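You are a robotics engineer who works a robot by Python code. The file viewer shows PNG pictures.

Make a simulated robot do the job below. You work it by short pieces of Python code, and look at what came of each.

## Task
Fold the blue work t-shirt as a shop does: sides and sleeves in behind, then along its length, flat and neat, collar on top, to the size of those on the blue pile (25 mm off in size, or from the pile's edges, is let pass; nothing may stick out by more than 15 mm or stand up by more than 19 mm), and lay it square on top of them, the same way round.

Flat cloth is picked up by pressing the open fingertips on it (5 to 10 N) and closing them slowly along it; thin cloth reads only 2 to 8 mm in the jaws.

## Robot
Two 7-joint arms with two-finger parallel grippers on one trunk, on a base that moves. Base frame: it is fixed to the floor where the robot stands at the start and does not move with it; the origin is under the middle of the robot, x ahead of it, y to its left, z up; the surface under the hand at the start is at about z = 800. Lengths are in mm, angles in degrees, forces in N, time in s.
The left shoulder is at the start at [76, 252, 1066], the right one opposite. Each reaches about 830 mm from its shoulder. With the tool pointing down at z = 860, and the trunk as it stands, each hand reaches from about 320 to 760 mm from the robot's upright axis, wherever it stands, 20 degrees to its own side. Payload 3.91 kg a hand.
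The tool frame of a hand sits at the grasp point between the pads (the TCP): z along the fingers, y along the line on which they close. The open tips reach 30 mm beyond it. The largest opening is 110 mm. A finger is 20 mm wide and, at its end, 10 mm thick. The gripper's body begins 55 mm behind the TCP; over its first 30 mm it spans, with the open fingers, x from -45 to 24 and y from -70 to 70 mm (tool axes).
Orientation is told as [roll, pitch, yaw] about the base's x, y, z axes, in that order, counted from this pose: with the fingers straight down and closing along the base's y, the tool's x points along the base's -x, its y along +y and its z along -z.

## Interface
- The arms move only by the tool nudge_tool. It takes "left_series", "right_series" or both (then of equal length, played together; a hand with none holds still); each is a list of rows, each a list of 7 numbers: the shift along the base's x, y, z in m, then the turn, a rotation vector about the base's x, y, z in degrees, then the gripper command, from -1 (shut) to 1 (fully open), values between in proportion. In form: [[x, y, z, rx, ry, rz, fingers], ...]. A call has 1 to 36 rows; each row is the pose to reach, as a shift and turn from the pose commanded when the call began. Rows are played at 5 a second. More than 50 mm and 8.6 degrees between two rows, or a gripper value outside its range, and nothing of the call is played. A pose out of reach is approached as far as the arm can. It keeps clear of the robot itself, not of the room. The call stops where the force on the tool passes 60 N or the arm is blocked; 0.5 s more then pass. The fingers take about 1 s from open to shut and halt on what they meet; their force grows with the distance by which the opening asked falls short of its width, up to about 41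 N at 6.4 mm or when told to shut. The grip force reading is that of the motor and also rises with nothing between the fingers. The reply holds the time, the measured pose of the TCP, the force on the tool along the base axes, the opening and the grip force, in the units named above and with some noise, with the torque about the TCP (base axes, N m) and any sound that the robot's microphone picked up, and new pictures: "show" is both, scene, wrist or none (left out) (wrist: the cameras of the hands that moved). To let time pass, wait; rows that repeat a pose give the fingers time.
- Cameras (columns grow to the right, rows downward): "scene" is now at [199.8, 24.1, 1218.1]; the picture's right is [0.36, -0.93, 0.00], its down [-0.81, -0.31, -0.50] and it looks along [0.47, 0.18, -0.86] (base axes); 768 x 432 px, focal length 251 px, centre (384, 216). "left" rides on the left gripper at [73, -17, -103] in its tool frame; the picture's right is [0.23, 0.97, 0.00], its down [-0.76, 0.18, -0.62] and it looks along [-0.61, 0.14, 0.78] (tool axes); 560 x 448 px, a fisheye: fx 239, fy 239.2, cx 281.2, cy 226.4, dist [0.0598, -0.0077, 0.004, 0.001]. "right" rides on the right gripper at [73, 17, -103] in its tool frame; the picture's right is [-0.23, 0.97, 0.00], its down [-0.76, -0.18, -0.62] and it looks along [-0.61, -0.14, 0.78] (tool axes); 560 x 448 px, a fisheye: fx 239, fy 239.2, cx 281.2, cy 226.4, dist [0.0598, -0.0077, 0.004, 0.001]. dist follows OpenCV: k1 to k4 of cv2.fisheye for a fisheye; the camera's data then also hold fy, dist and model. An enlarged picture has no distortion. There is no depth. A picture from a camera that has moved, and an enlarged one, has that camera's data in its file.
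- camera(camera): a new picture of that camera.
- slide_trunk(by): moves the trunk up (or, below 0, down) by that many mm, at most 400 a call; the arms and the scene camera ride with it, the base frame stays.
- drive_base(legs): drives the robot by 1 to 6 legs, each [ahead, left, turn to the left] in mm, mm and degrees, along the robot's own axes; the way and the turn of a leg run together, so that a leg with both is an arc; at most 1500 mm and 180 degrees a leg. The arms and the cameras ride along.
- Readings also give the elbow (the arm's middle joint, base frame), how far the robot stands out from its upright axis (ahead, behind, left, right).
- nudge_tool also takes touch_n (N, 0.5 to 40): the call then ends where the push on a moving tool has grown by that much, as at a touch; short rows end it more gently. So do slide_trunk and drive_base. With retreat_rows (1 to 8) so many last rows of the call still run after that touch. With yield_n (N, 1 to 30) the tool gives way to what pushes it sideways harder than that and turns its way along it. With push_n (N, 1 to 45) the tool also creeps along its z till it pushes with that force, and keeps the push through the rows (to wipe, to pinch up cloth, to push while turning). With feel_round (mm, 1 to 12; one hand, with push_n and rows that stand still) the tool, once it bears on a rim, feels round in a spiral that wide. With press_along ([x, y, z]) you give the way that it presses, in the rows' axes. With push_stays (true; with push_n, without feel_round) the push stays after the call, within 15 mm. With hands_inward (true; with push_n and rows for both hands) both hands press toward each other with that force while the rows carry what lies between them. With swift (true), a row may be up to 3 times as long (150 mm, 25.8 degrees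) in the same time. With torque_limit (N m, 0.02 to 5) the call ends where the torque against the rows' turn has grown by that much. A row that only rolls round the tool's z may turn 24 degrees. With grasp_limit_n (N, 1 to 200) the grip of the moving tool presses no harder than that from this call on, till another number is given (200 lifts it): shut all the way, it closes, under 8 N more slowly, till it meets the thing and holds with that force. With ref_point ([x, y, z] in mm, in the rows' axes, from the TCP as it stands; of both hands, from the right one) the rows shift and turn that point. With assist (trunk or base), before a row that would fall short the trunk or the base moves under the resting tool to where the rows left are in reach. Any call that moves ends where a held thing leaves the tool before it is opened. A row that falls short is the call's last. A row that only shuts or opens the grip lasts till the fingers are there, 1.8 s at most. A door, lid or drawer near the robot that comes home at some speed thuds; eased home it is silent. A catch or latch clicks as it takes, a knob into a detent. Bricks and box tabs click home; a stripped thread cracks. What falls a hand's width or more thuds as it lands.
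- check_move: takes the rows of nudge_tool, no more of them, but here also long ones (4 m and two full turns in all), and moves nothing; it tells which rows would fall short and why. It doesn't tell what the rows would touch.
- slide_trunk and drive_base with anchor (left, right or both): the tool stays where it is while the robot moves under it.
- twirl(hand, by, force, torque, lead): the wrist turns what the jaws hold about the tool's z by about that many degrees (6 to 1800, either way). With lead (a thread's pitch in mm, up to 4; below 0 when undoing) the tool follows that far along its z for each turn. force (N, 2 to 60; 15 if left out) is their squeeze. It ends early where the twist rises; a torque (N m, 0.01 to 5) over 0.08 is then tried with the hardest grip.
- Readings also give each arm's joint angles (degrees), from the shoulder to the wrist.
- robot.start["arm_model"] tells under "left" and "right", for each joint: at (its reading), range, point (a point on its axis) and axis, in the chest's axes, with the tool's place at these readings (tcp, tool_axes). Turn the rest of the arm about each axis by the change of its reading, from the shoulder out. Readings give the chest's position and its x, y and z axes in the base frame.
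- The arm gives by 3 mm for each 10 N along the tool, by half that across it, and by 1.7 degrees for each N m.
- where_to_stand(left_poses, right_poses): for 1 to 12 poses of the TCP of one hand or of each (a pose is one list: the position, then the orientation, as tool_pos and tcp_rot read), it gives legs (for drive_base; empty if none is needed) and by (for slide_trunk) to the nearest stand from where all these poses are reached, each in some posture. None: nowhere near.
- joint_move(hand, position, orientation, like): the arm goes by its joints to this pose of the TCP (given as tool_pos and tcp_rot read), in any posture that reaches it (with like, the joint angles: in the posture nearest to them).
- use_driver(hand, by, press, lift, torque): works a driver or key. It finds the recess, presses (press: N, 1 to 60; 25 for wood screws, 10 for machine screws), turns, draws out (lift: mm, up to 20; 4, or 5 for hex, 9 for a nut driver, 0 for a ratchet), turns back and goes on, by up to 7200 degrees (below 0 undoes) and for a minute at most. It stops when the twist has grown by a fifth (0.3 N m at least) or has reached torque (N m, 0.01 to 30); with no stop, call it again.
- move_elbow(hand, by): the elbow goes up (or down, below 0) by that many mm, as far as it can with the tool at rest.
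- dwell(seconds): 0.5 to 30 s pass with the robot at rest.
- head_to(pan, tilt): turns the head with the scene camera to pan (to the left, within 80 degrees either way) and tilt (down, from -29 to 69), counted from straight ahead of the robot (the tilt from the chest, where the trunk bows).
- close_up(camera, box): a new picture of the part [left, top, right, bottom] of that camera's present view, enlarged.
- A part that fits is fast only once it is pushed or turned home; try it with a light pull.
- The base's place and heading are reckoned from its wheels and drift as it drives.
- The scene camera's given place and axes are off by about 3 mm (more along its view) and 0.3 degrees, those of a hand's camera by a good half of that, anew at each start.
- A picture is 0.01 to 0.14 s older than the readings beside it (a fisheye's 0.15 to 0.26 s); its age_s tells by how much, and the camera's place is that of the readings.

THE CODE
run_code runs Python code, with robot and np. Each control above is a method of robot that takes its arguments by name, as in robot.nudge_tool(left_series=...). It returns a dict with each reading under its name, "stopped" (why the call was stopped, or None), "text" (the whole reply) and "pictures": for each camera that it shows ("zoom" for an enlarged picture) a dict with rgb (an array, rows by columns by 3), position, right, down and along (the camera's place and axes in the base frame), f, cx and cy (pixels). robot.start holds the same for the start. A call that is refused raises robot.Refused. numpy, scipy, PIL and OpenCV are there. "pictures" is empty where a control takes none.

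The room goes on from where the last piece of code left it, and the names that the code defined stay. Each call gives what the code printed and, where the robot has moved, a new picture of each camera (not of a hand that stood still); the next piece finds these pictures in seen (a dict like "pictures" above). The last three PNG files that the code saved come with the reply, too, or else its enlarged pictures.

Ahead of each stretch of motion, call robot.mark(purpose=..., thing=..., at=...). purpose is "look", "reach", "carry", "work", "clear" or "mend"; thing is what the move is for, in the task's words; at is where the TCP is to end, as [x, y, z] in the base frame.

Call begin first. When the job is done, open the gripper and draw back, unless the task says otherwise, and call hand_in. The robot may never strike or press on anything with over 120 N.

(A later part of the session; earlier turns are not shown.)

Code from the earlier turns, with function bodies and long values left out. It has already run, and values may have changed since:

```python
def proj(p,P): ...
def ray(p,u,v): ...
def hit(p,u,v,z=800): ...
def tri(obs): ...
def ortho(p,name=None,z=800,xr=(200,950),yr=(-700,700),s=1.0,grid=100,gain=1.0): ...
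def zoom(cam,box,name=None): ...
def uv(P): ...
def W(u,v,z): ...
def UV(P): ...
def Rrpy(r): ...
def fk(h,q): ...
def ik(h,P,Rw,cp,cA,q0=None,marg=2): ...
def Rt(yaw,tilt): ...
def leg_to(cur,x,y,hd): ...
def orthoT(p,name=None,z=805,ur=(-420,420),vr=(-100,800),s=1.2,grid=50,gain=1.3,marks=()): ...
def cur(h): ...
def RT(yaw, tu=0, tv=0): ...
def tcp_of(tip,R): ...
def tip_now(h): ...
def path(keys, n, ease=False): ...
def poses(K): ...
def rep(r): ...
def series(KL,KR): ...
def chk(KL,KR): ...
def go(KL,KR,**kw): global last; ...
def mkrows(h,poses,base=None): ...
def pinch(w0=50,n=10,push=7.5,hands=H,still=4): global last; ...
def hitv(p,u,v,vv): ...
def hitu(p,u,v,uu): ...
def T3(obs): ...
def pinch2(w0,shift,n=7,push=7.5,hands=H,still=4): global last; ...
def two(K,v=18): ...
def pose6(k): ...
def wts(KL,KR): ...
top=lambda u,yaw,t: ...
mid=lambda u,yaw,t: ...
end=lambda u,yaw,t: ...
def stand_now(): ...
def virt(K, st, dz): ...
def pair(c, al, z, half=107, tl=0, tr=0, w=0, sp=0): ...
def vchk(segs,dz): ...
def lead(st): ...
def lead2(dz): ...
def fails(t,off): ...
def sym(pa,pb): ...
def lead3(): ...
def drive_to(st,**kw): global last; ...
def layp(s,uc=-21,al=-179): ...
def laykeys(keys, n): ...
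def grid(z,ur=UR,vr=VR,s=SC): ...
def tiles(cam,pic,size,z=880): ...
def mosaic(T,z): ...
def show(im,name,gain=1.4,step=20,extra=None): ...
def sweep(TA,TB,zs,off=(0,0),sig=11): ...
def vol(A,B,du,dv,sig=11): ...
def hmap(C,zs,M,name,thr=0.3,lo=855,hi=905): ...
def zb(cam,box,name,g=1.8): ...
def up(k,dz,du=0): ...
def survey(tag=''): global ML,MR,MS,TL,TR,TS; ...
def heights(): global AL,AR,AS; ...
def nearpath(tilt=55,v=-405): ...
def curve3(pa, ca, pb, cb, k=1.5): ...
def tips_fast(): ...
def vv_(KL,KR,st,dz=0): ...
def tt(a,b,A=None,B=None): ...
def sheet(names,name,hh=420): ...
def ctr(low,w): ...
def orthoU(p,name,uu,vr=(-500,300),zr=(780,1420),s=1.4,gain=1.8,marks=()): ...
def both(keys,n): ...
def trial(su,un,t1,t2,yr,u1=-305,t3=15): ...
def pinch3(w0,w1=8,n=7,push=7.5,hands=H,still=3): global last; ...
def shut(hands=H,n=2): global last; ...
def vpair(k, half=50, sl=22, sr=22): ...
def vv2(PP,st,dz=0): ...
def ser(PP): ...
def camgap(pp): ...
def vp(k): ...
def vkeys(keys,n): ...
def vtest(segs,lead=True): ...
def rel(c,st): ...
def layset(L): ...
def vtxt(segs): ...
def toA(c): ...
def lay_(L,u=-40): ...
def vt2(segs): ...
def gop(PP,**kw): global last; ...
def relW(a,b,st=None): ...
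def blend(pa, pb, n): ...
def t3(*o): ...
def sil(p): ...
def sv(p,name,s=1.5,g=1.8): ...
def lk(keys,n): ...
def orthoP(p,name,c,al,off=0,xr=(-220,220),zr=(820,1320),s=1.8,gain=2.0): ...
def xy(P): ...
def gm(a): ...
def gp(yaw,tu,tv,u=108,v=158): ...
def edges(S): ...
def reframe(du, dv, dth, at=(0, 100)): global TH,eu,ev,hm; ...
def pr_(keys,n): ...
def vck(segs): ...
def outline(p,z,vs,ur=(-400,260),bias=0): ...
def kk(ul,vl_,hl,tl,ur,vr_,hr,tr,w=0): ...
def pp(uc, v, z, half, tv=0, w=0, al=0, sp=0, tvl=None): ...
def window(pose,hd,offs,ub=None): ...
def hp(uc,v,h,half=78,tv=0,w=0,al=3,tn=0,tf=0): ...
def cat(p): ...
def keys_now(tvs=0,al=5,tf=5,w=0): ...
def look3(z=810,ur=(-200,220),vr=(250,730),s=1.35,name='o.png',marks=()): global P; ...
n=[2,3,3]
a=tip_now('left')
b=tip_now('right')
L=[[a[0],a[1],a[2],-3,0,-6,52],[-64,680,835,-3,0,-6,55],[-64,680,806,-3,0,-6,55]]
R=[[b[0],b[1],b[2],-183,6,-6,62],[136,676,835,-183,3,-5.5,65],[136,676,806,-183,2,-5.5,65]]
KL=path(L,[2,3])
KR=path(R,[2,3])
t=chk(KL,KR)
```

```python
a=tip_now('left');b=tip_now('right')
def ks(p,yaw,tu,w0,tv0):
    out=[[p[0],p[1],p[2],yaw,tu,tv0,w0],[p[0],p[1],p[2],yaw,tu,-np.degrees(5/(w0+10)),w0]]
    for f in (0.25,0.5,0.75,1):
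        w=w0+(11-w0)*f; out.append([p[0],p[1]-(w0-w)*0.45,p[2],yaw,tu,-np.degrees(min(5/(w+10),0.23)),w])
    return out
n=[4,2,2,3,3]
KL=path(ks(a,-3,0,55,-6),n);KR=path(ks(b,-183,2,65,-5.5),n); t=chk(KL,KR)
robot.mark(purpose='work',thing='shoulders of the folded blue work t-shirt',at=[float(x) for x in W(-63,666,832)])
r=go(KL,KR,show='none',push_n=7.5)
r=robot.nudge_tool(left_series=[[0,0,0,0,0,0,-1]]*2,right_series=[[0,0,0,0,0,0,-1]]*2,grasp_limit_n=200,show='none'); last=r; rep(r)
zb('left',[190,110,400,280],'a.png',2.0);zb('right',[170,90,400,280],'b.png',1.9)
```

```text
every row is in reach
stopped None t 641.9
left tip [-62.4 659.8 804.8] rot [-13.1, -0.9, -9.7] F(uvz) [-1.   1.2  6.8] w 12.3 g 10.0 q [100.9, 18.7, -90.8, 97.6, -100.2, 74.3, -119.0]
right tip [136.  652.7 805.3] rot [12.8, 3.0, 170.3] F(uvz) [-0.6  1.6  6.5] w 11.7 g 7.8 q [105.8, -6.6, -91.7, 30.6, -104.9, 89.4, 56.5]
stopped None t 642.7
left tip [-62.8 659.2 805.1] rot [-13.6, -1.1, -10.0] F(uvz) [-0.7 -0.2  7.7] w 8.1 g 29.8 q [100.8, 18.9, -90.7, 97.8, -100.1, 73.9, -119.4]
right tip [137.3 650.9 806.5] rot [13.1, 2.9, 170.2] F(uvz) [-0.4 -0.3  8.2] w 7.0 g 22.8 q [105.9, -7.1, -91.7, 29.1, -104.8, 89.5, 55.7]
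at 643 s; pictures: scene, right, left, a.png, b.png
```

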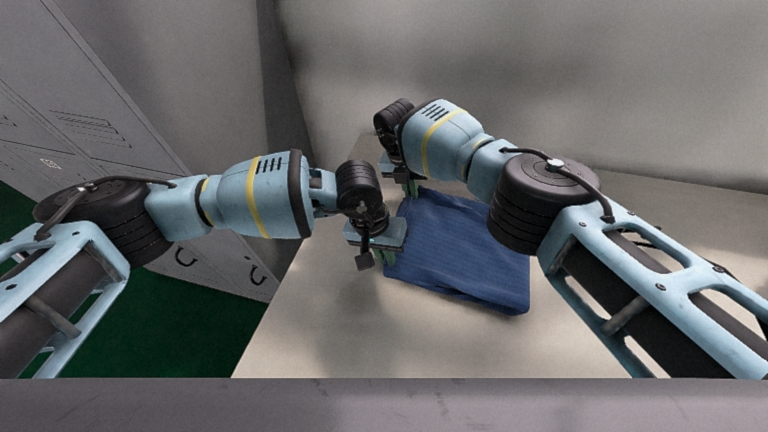

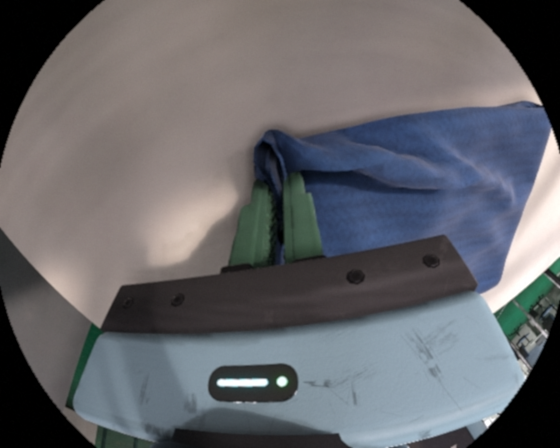

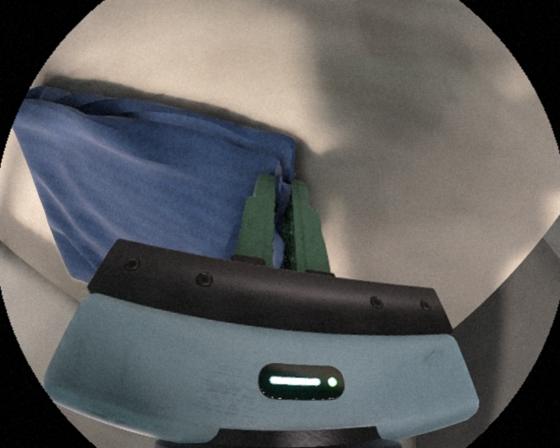

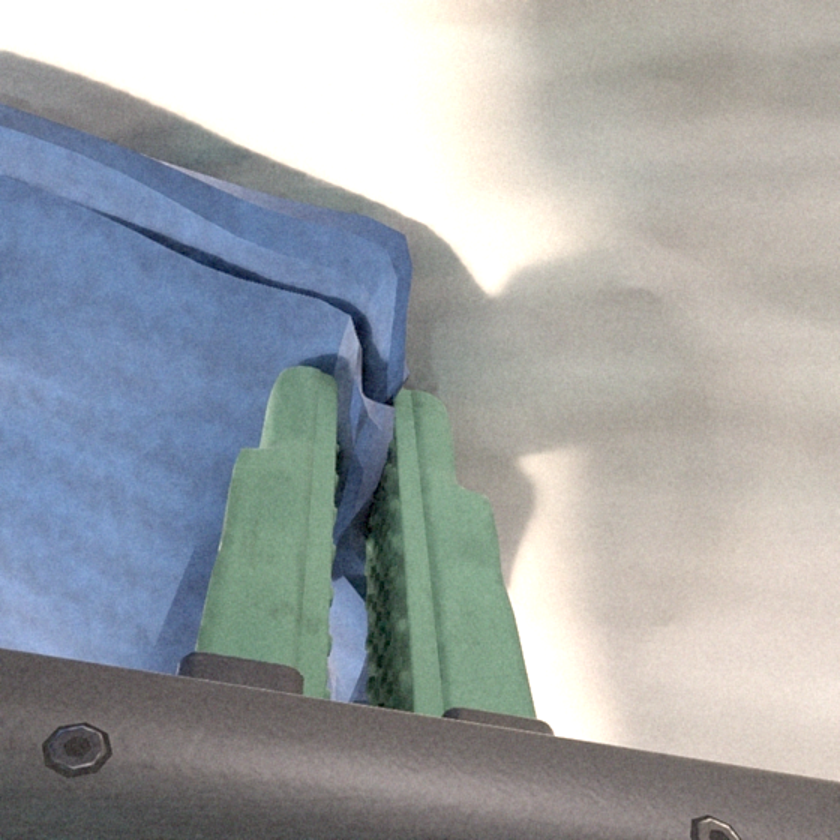

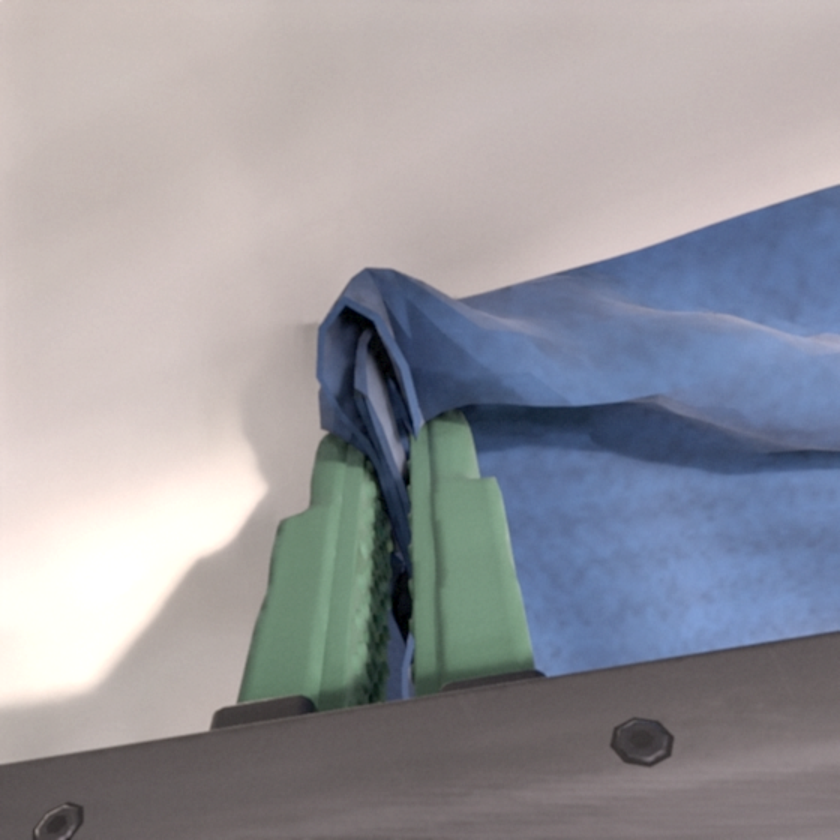

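```python
a=tip_now('left');b=tip_now('right')
k0=([a[0],a[1],a[2],-3,0,-13,0],[b[0],b[1],b[2],-183,2,-13,0])
k1=hp(35,645,50,half=100,tv=-10,al=-2.5,tf=2); k2=hp(28,612,135,half=100,tv=-4,al=-2,tf=2)
KL,KR=both([cat(k0),cat(k1),cat(k2)],[4,5]); t=chk(KL,KR)
robot.mark(purpose='carry',thing='folded blue work t-shirt',at=[float(x) for x in W(-72,615,965)])
r=go(KL,KR,show='none',grasp_limit_n=200)
zb('left',[130,90,450,330],'a.png');zb('right',[110,70,450,330],'b.png');zb('scene',[330,120,590,350],'z.png')
```

```text
every row is in reach
stopped None t 645.2
left tip [-72.3 616.1 931.5] rot [-3.8, 0.2, -9.1] F(uvz) [-0.7 -0.5  0. ] w 7.5 g 28.2 q [114.7, 7.5, -85.2, 96.8, -90.2, 91.1, -107.6]
right tip [126.7 609.3 930.8] rot [4.0, 1.7, 170.8] F(uvz) [-1.4  0.6  0. ] w 6.6 g 21.3 q [114.8, 14.7, -83.5, 64.2, -97.6, 97.5, 66.0]
at 646 s; pictures: scene, right, left, a.png, b.png, z.png
```

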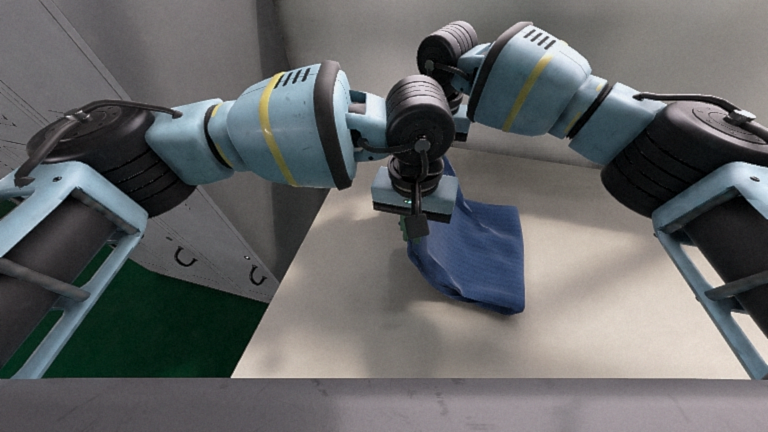

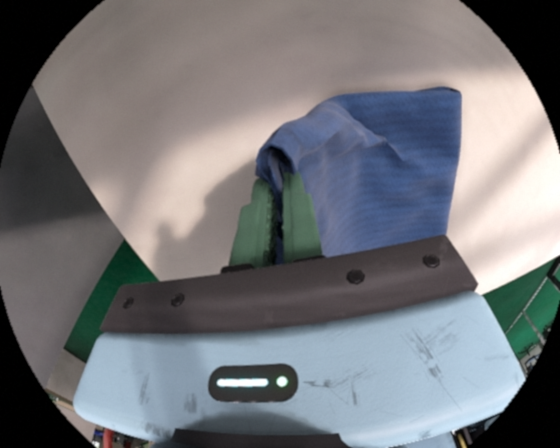

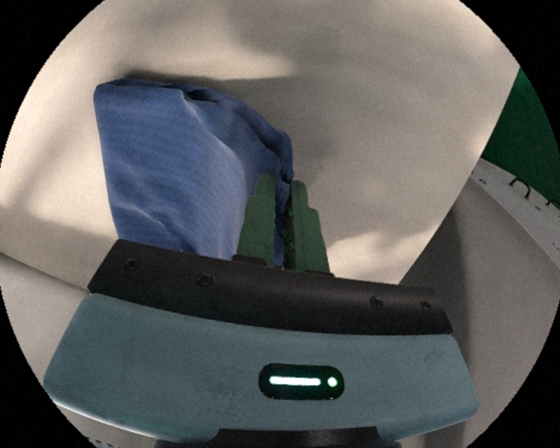

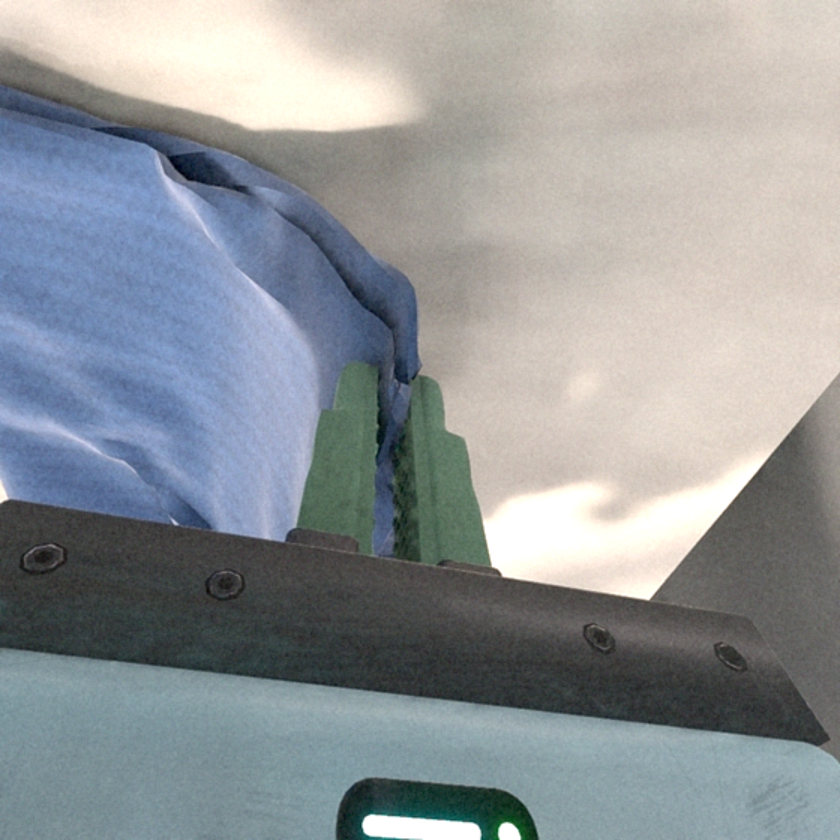

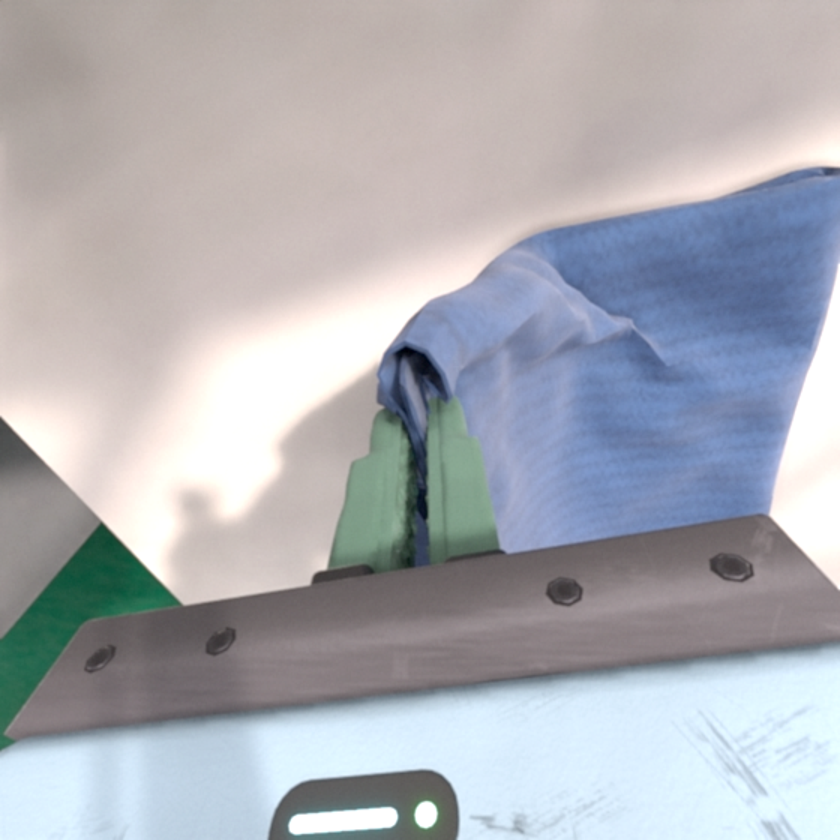

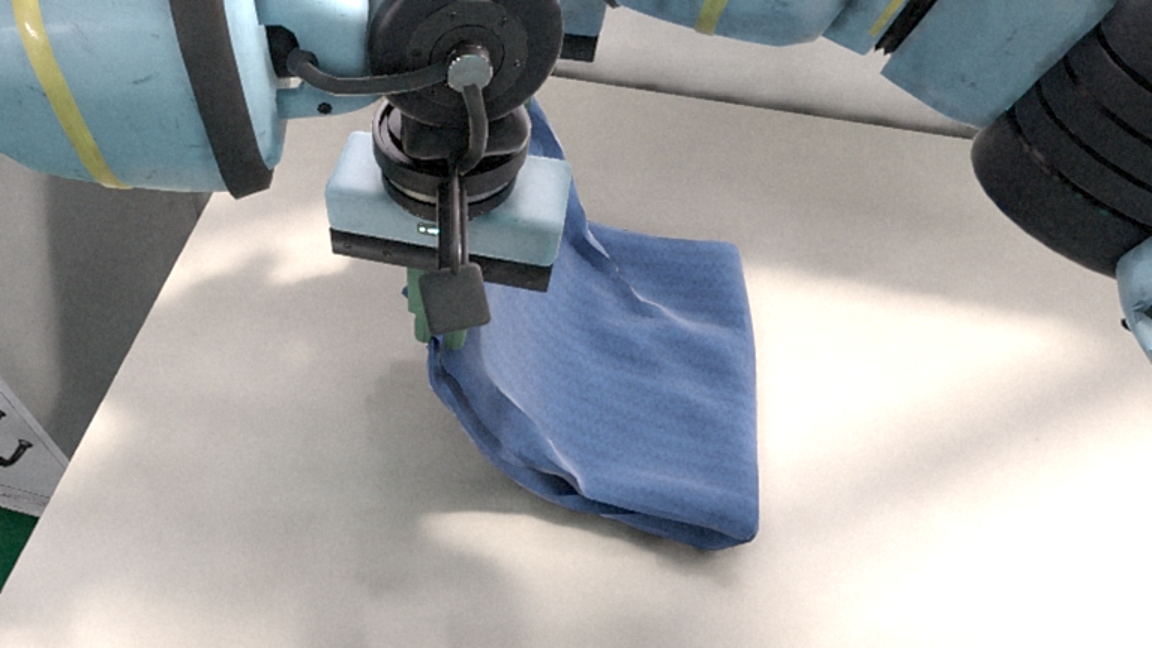

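```python
H_=dict(half=100,al=0)
print('A',vck([((-497.6,556.3,14.8),0,[hp(28,612,135,half=100,tv=-4,al=-2,tf=2),hp(10,585,225,tf=2,**H_)])]))
for hd,uu in ((16,-500),(22,-505)):
  print('B',hd,vck([((uu,400,hd),110,[hp(0,430,335,tf=2,**H_),hp(-15,445,385,tf=2,**H_)])]))
for vs in (-160,-200):
  print('C',vs,vck([((-505,vs,22),110,[hp(-15,-110,385,tf=2,**H_),hp(-15,-125,340,tf=2,**H_),hp(-15,-160,310,tf=2,tv=5,**H_)])]))
for vs in (-330,-380):
  print('D',vs,vck([((-505,vs,22),110,[hp(-15,-200,290,tf=2,tv=8,**H_),hp(-15,-250,260,tf=2,tv=12,**H_),hp(-15,-300,225,tf=2,tv=15,**H_)])]))
for vs,dz in ((-520,110),(-580,110),(-580,30),(-620,30)):
  print('E',vs,dz,vck([((-505,vs,22),dz,[hp(-15,-300,225,tf=2,tv=15,**H_),hp(-15,-360,165,tf=2,tv=28,**H_),hp(-15,-410,105,tf=2,tv=40,**H_),hp(-15,-424,85,tf=2,tv=45,**H_),hp(-15,-424,85,tf=2,tv=55,**H_),hp(-15,-490,110,tf=2,tv=45,**H_)])]))
```

```text
A every row is in reach
B 16 every row is in reach
B 22 every row is in reach
C -160 every row is in reach
C -200 every row is in reach
D -330 every row is in reach
D -380 every row is in reach
E -520 110 [('l', '4, 5, 6', 'the arm would meet the r', '27.0')]
E -580 110 [('l', '5, 6', 'the arm would meet the r', '4.0')]
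E -580 30 [('l', '5, 6', 'the arm would meet the r', '4.0')]
E -620 30 [('l', '6', 'the arm would meet the r', '46.0')]
at 646 s; pictures: scene
```

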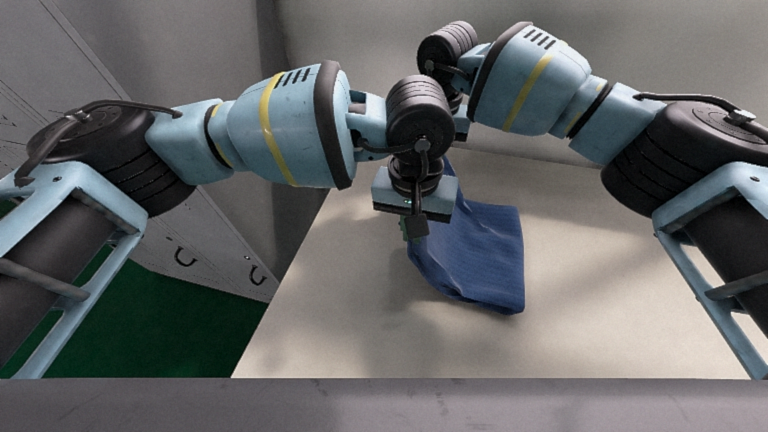

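```python
robot.mark(purpose='carry',thing='folded blue work t-shirt',at=[float(x) for x in W(-115,-60,1215)])
k2=hp(28,612,135,half=100,tv=-4,al=-2,tf=2); k3=hp(10,582,225,tf=2,**H_)
KL,KR=both([cat(k2),cat(k3)],[5]); r=go(KL,KR,show='none')
s=stand_now(); drive_to([-501,s[1]-150,s[2]])
r=robot.slide_trunk(by=110); last=r; rep(r)
c=keys_now(); print(c)
k0=hp(c[0],c[1],c[2]-800,tf=2,**H_); k1=hp(-13,c[1]-5,385,tf=2,**H_)
KL,KR=both([cat(k0),cat(k1)],[4]); t=chk(KL,KR); r=go(KL,KR,show='none')
s=stand_now(); drive_to([-503,-80,s[2]])
print(keys_now())
look3(z=858,ur=(-220,200),vr=(-530,-50))
zb('scene',[250,0,700,380],'z.png')
```

```text
stopped None t 647.0
left tip [ -90.   582.2 1024.4] rot [0.0, -0.2, -7.1] F(uvz) [-0.4 -0.3  0.1] w 7.5 g 28.3 q [124.3, -0.2, -79.3, 92.6, -82.1, 100.2, -100.7]
right tip [ 110.4  582.1 1024.4] rot [-0.1, 2.2, 172.9] F(uvz) [-1.4  0.4 -0.6] w 6.6 g 21.0 q [121.2, 22.0, -77.7, 74.1, -91.9, 103.6, 67.0]
leg [ -41.7 -144.1    0. ]
stopped None t 649.2
left tip [ -92.4  433.  1024.9] rot [-0.1, -0.2, -7.1] F(uvz) [-0.7  0.   0.4] w 7.5 g 28.0 q [124.4, -0.2, -79.2, 92.4, -82.0, 100.3, -100.8]
right tip [ 107.1  432.7 1024.5] rot [0.0, 2.1, 172.9] F(uvz) [-1.1  0.6 -0.1] w 6.6 g 21.4 q [121.2, 22.0, -77.7, 74.2, -91.8, 103.6, 67.0]
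stand [-502.   409.2   14.8]
stopped None t 651.4
left tip [ -91.1  432.2 1131.6] rot [-0.1, -0.1, -7.3] F(uvz) [-0.1 -0.1 -0.1] w 7.5 g 28.1 q [105.5, -1.0, -82.2, 81.2, -83.9, 98.5, -111.9]
right tip [ 107.7  431.4 1129.9] rot [0.1, 1.9, 172.8] F(uvz) [-1.   0.6 -0.3] w 6.6 g 21.2 q [103.8, 13.6, -81.7, 53.1, -93.1, 99.8, 54.5]
[   8.3  431.8 1130.8]
every row is in reach
stopped None t 653.7
left tip [-115.4  426.7 1188.7] rot [-0.2, 0.0, -6.8] F(uvz) [-0.3 -0.1  0.1] w 7.5 g 28.4 q [112.9, -0.8, -81.0, 82.4, -76.1, 100.2, -108.9]
right tip [  86.4  427.  1190. ] rot [0.0, 2.3, 172.8] F(uvz) [-1.4  0.4 -0.5] w 6.6 g 21.5 q [108.6, 15.0, -79.6, 57.0, -90.4, 105.3, 57.6]
leg [-126.  -472.2    0. ]
stopped None t 658.9
left tip [-112.3  -62.1 1188.8] rot [-0.2, 0.0, -6.6] F(uvz) [-0.5 -0.1 -0.1] w 7.5 g 28.1 q [112.9, -0.9, -81.0, 82.3, -76.1, 100.2, -109.0]
right tip [  88.7  -60.1 1191.1] rot [-0.1, 2.3, 173.0] F(uvz) [-1.3  0.6 -0.6] w 6.6 g 21.5 q [108.7, 14.9, -79.6, 56.9, -90.4, 105.3, 57.6]
stand [-498.2  -83.4   15.3]
[ -11.8  -61.1 1190. ]
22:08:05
at 660 s; pictures: scene, right, left, o.png, z.png
```

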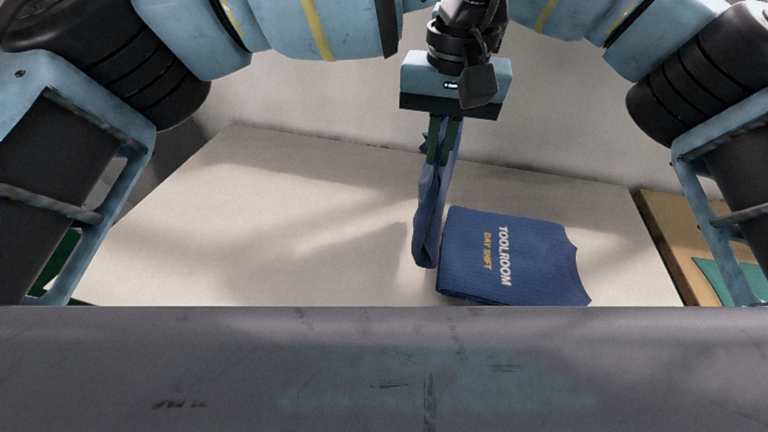

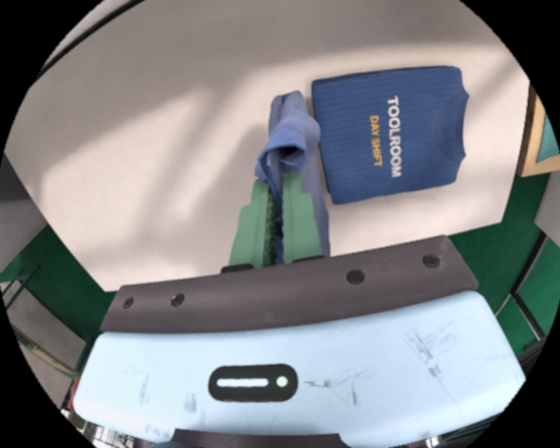

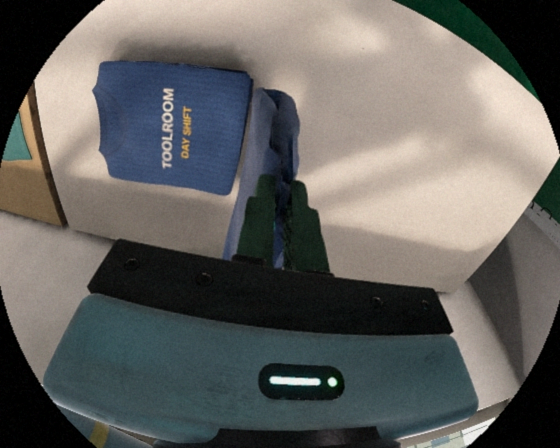

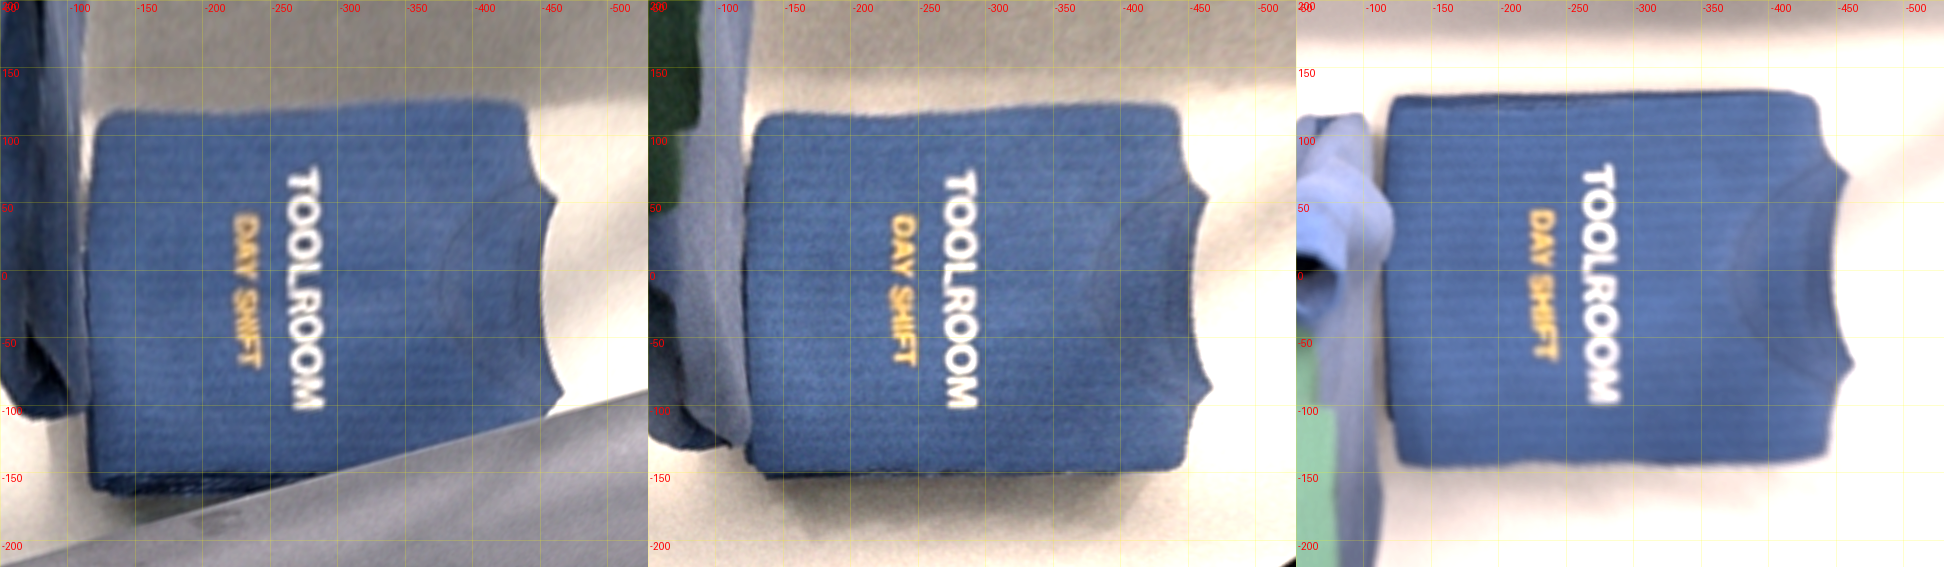

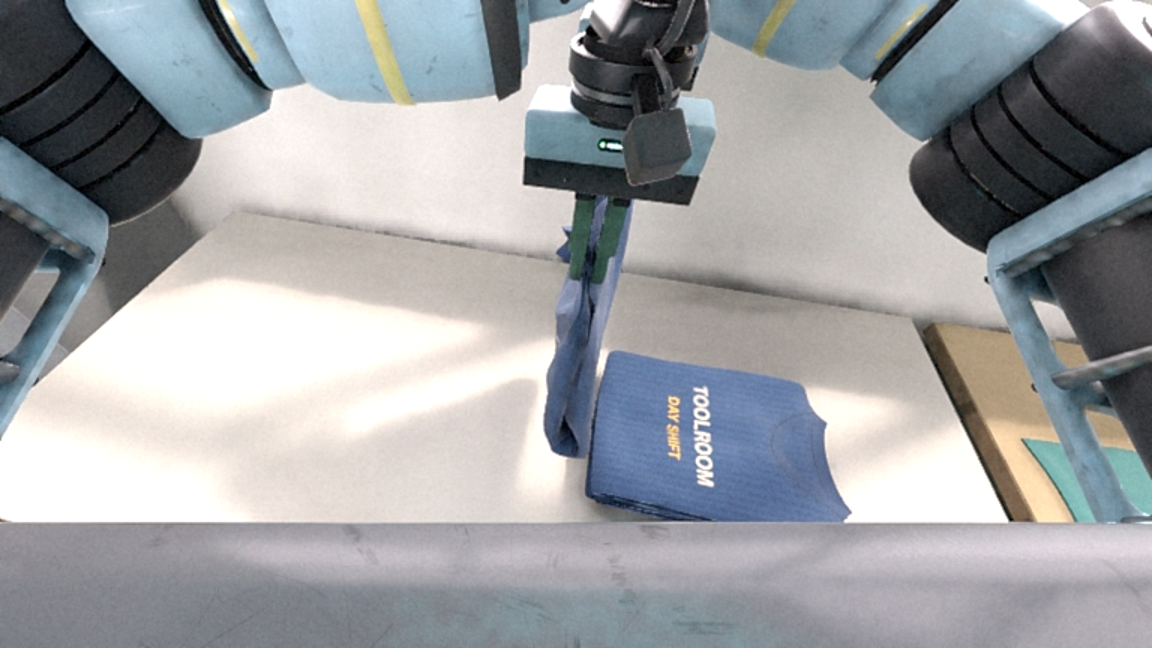

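```python
def lp(d,h,tv,uc=-12,w=0,half=100): return hp(uc,-122-d,68+h,half=half,al=0.8,tv=tv,tf=2,w=w)
seg1=[lp(-2,322,0,-14),lp(0,292,0,-14),lp(55,262,3,-14),lp(120,218,6,-13),lp(150,195,8)]
seg2=[lp(150,195,8),lp(200,150,17,-11),lp(255,92,28,-10),lp(285,48,38,-9),lp(298,22,43,-8)]
print(vck([((-498.2,-83.4,15.3),0,[seg1[0]])]))
c1=None
for vs in (-240,-220,-200):
    t=vck([((-505,vs,21),0,seg1)]); print(vs,t)
    if t=='every row is in reach': c1=vs;break
for vs in (-570,-540): print(vs,vck([((-505,vs,21),0,seg2)]))
if c1:
    robot.mark(purpose='carry',thing='folded blue work t-shirt',at=[float(x) for x in W(-112,-274,1093)])
    a=tip_now('left');b=tip_now('right')
    k0=([a[0],a[1],a[2],0.3,0,0,0],[b[0],b[1],b[2],-179.8,2,0,0])
    KL,KR=both([cat(k0),cat(seg1[0])],[4]); r=go(KL,KR,show='none')
    drive_to([-505,c1,21],anchor='both')
    KL,KR=both([cat(k) for k in seg1],[2,3,3,2]); r=go(KL,KR,show='none')
    look3(z=862,ur=(-220,200),vr=(-530,-50))
    zb('scene',[200,40,650,330],'z.png')
```

```text
every row is in reach
-240 [('l', '5', 'the arm would meet the r', '18.0')]
-220 [('l', '5', 'the arm would meet the r', '39.0')]
-200 [('l', '4, 5', 'the arm would meet the r', '20.0')]
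-570 [('r', '1, 2', 'the arm is stretched', '114.0')]
-540 [('l', '5', 'the arm would meet the r', '16.0'), ('r', '1, 2', 'the arm is stretched', '78.0')]
at 660 s; pictures: scene
```

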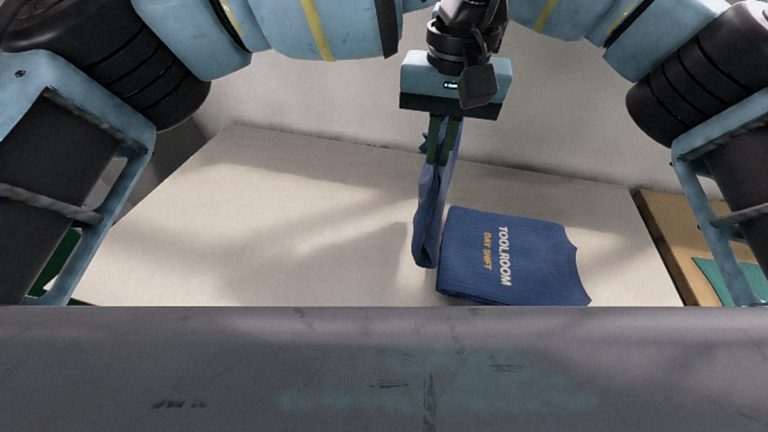

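```python
seg1=[lp(-2,322,0,-14),lp(0,292,0,-14),lp(55,262,3,-14),lp(115,222,5,-13)]
seg2=[lp(115,222,5,-13),lp(165,182,12,-12),lp(205,145,18,-11),lp(240,108,23,-10)]
seg3=[lp(240,108,23,-10),lp(270,72,32,-10),lp(288,44,39,-9),lp(298,22,44,-8)]
OK='every row is in reach'
def first(seg,vss):
    for vs in vss:
        t=vck([((-505,vs,21),0,seg)]); print(vs,t)
        if t==OK: return vs
c1=first(seg1,(-240,-230)); c2=first(seg2,(-430,-410,-445,-390)); c3=first(seg3,(-590,-575,-605,-560))
if c1:
    robot.mark(purpose='carry',thing='folded blue work t-shirt',at=[float(x) for x in W(-112,-239,1120)])
    a=tip_now('left');b=tip_now('right')
    k0=([a[0],a[1],a[2],0.3,0,0,0],[b[0],b[1],b[2],-179.8,2,0,0])
    KL,KR=both([cat(k0),cat(seg1[0])],[4]); r=go(KL,KR,show='none')
    drive_to([-505,c1,21],anchor='both')
    KL,KR=both([cat(k) for k in seg1],[2,3,3]); r=go(KL,KR,show='none')
    look3(z=862,ur=(-220,200),vr=(-530,-50))
    zb('scene',[200,40,650,330],'z.png')
```

```text
-240 every row is in reach
-430 every row is in reach
-590 every row is in reach
stopped None t 661.8
left tip [-113.6 -122.2 1189.7] rot [-0.2, 0.0, -6.6] F(uvz) [-0.7 -0.1 -0.2] w 7.5 g 28.1 q [114.1, -10.7, -81.1, 73.4, -76.3, 99.7, -108.0]
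right tip [  86.2 -119.8 1189.2] rot [0.1, 2.2, 173.5] F(uvz) [-1.4  0.4 -0.6] w 6.6 g 21.5 q [110.1, 25.5, -83.0, 67.7, -86.4, 104.2, 57.7]
leg [ -55.3 -146.7    5.7]
stopped None t 665.9
left tip [-113.1 -122.3 1189.1] rot [-0.1, 0.1, -6.0] F(uvz) [-0.5 -0.4 -0.3] w 7.5 g 27.5 q [111.5, 6.5, -80.4, 84.4, -77.4, 102.0, -119.4]
right tip [  86.7 -119.9 1189.4] rot [0.3, 2.2, 174.1] F(uvz) [-1.6  0.4 -0.3] w 6.6 g 21.5 q [111.0, 4.6, -84.6, 40.2, -88.5, 102.9, 55.9]
stand [-508.8 -239.9   21. ]
stopped None t 668.3
left tip [-113.4 -238.  1090.1] rot [4.7, 0.1, -6.5] F(uvz) [-0.3 -0.3  0.2] w 7.5 g 27.6 q [107.5, -12.6, -91.2, 75.5, -82.0, 93.6, -112.4]
right tip [  86.9 -235.5 1090. ] rot [-5.0, 2.1, 173.6] F(uvz) [-1.4  0.7 -0.2] w 6.6 g 21.3 q [99.9, 33.7, -83.8, 77.3, -89.8, 92.0, 63.9]
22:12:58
at 669 s; pictures: scene, right, left, o.png, z.png
```

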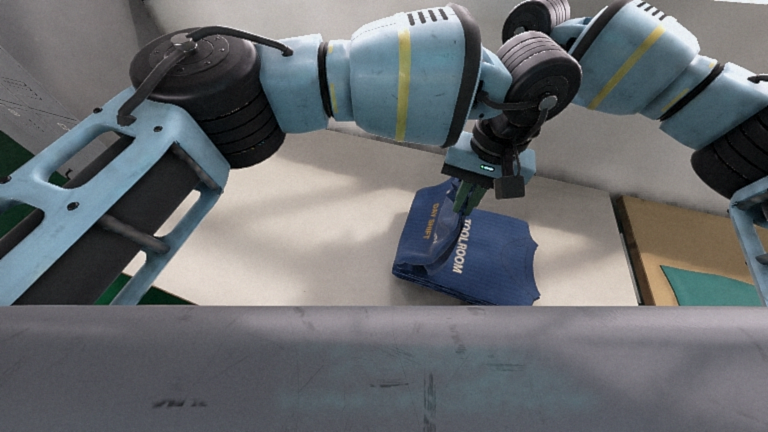

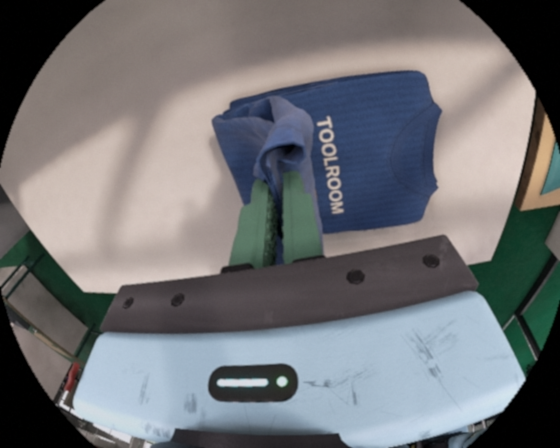

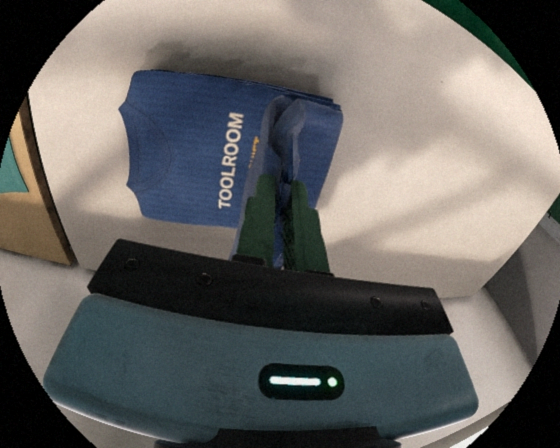

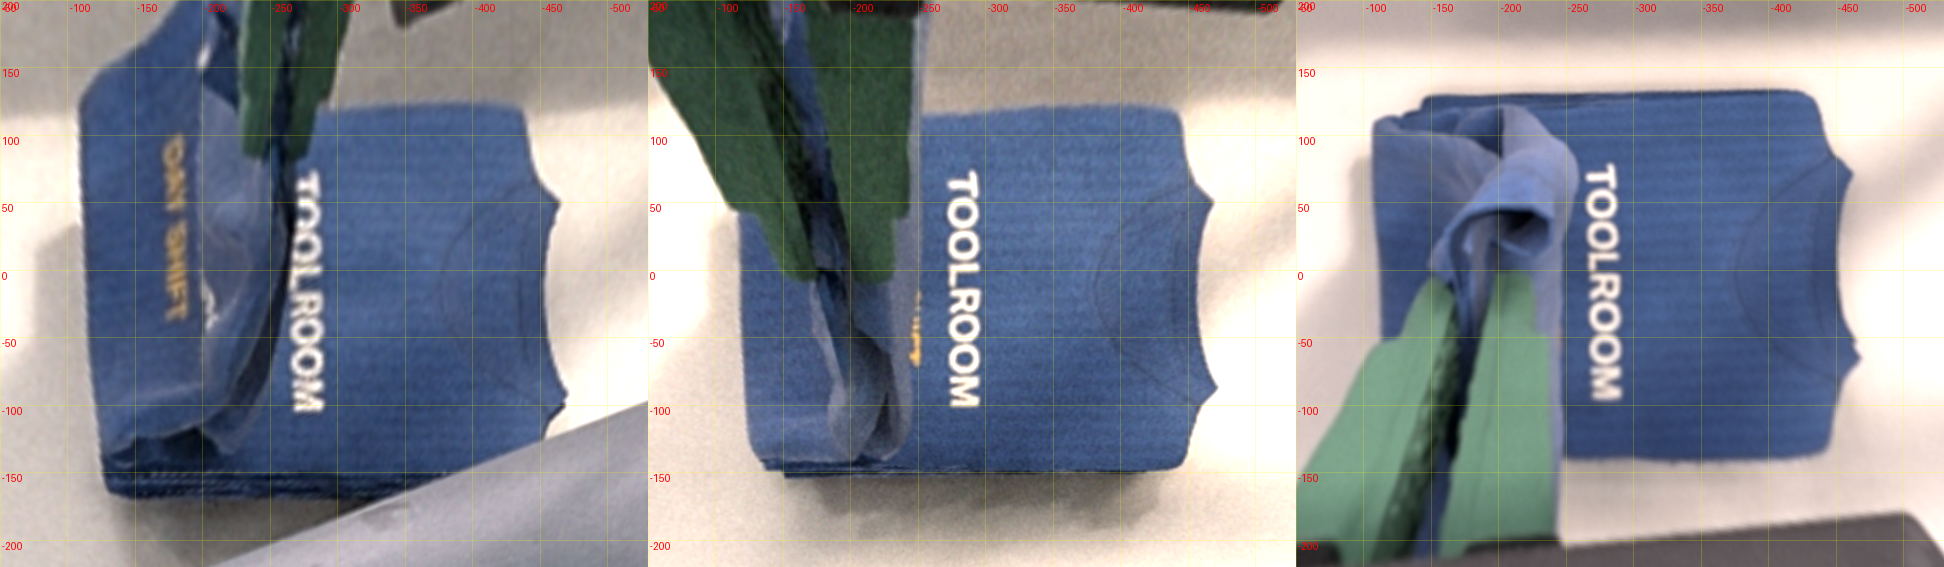

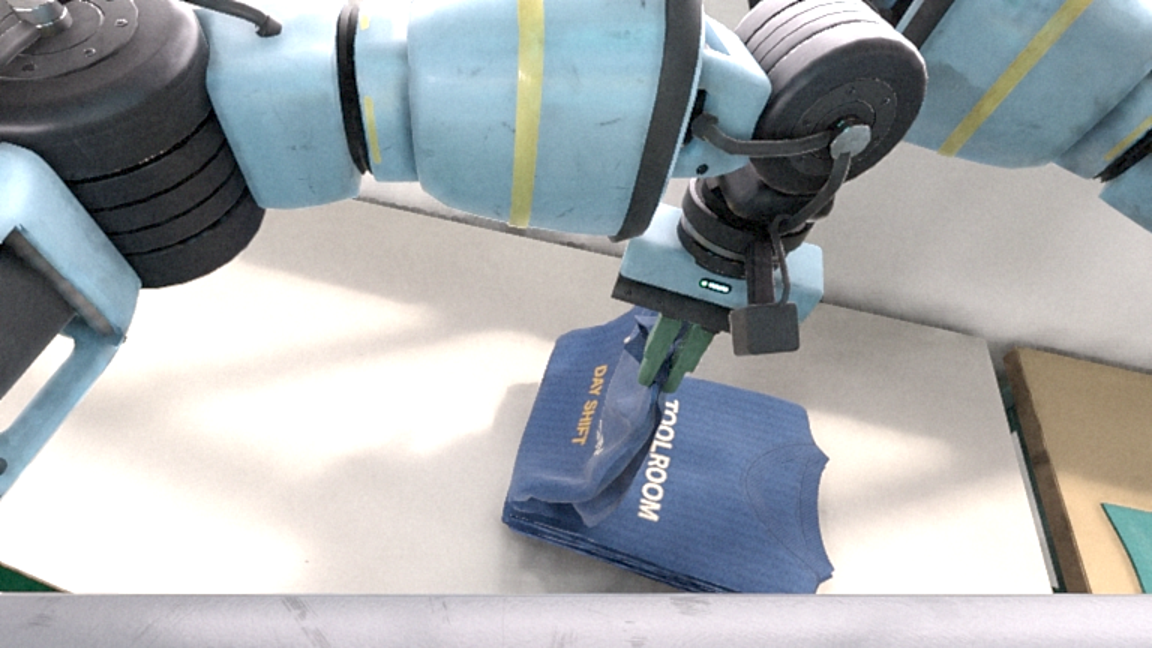

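```python
robot.mark(purpose='carry',thing='folded blue work t-shirt',at=[float(x) for x in W(-108,-442,912)])
def nowk(seg0):
    a=tip_now('left');b=tip_now('right'); L=list(seg0[0]);R=list(seg0[1]); L[:3]=a;R[:3]=b; return (L,R)
drive_to([-507,c2,21],anchor='both')
KL,KR=both([cat(nowk(seg2[0]))]+[cat(k) for k in seg2[1:]],[3,3,3]); r=go(KL,KR,show='none')
drive_to([-506,c3,21],anchor='both')
KL,KR=both([cat(nowk(seg3[0]))]+[cat(k) for k in seg3[1:3]],[3,3]); r=go(KL,KR,show='none')
look3(z=868,ur=(-220,200),vr=(-530,-50))
zb('scene',[200,60,560,310],'z.png')
```

```text
leg [ -66.5 -178.1   -0. ]
stopped None t 673.1
left tip [-112.9 -238.4 1090.4] rot [4.8, 0.2, -6.4] F(uvz) [-0.1 -0.4 -0.2] w 7.5 g 27.5 q [107.6, 16.0, -92.9, 93.5, -83.4, 93.3, -123.2]
right tip [  87.2 -235.6 1090.2] rot [-5.0, 2.1, 173.5] F(uvz) [-1.3  0.2 -0.3] w 6.6 g 20.9 q [102.0, -6.8, -84.7, 25.6, -91.4, 90.3, 52.7]
stand [-505.8 -429.7   20.5]
stopped None t 675.7
left tip [-110.1 -362.1  975.5] rot [22.9, -0.3, -6.6] F(uvz) [0.3 0.  0.3] w 7.3 g 27.4 q [99.6, -15.0, -106.0, 74.1, -92.7, 95.9, -111.6]
right tip [  89.4 -359.5  975.9] rot [-22.9, 2.1, 173.3] F(uvz) [-1.4  0.3 -0.3] w 6.5 g 20.7 q [84.3, 33.0, -80.6, 76.0, -92.4, 67.6, 60.4]
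leg [ -57.  -149.9    0.5]
stopped stopped in leg 1: the robot was blocked (the scanner: something stands in the base's way); the commanded pose is now the measured one t 678.5
left tip [-109.5 -363.3  975.4] rot [22.9, -0.3, -6.6] F(uvz) [ 0.5 -0.2  0. ] w 7.3 g 26.5 q [100.1, -12.0, -106.3, 76.9, -93.0, 95.3, -111.8]
right tip [  90.  -359.9  975.7] rot [-22.9, 2.1, 173.3] F(uvz) [-1.3  0.2 -0.4] w 6.5 g 20.6 q [84.6, 30.0, -80.8, 73.3, -92.8, 67.7, 60.8]
stand [-501.6 -448.4   21.2]
stopped None t 680.4
left tip [-110.  -378.4  956. ] rot [27.8, -0.3, -6.6] F(uvz) [ 0.6 -0.1  0.1] w 7.3 g 27.1 q [97.8, -18.4, -109.7, 70.3, -94.2, 97.2, -111.6]
right tip [  89.5 -379.2  951.4] rot [-29.1, 2.3, 173.0] F(uvz) [-1.6  0.7 -0.1] w 6.4 g 20.7 q [79.2, 35.4, -78.6, 77.0, -91.5, 60.5, 56.8]
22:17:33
at 680 s; pictures: scene, right, left, o.png, z.png
```

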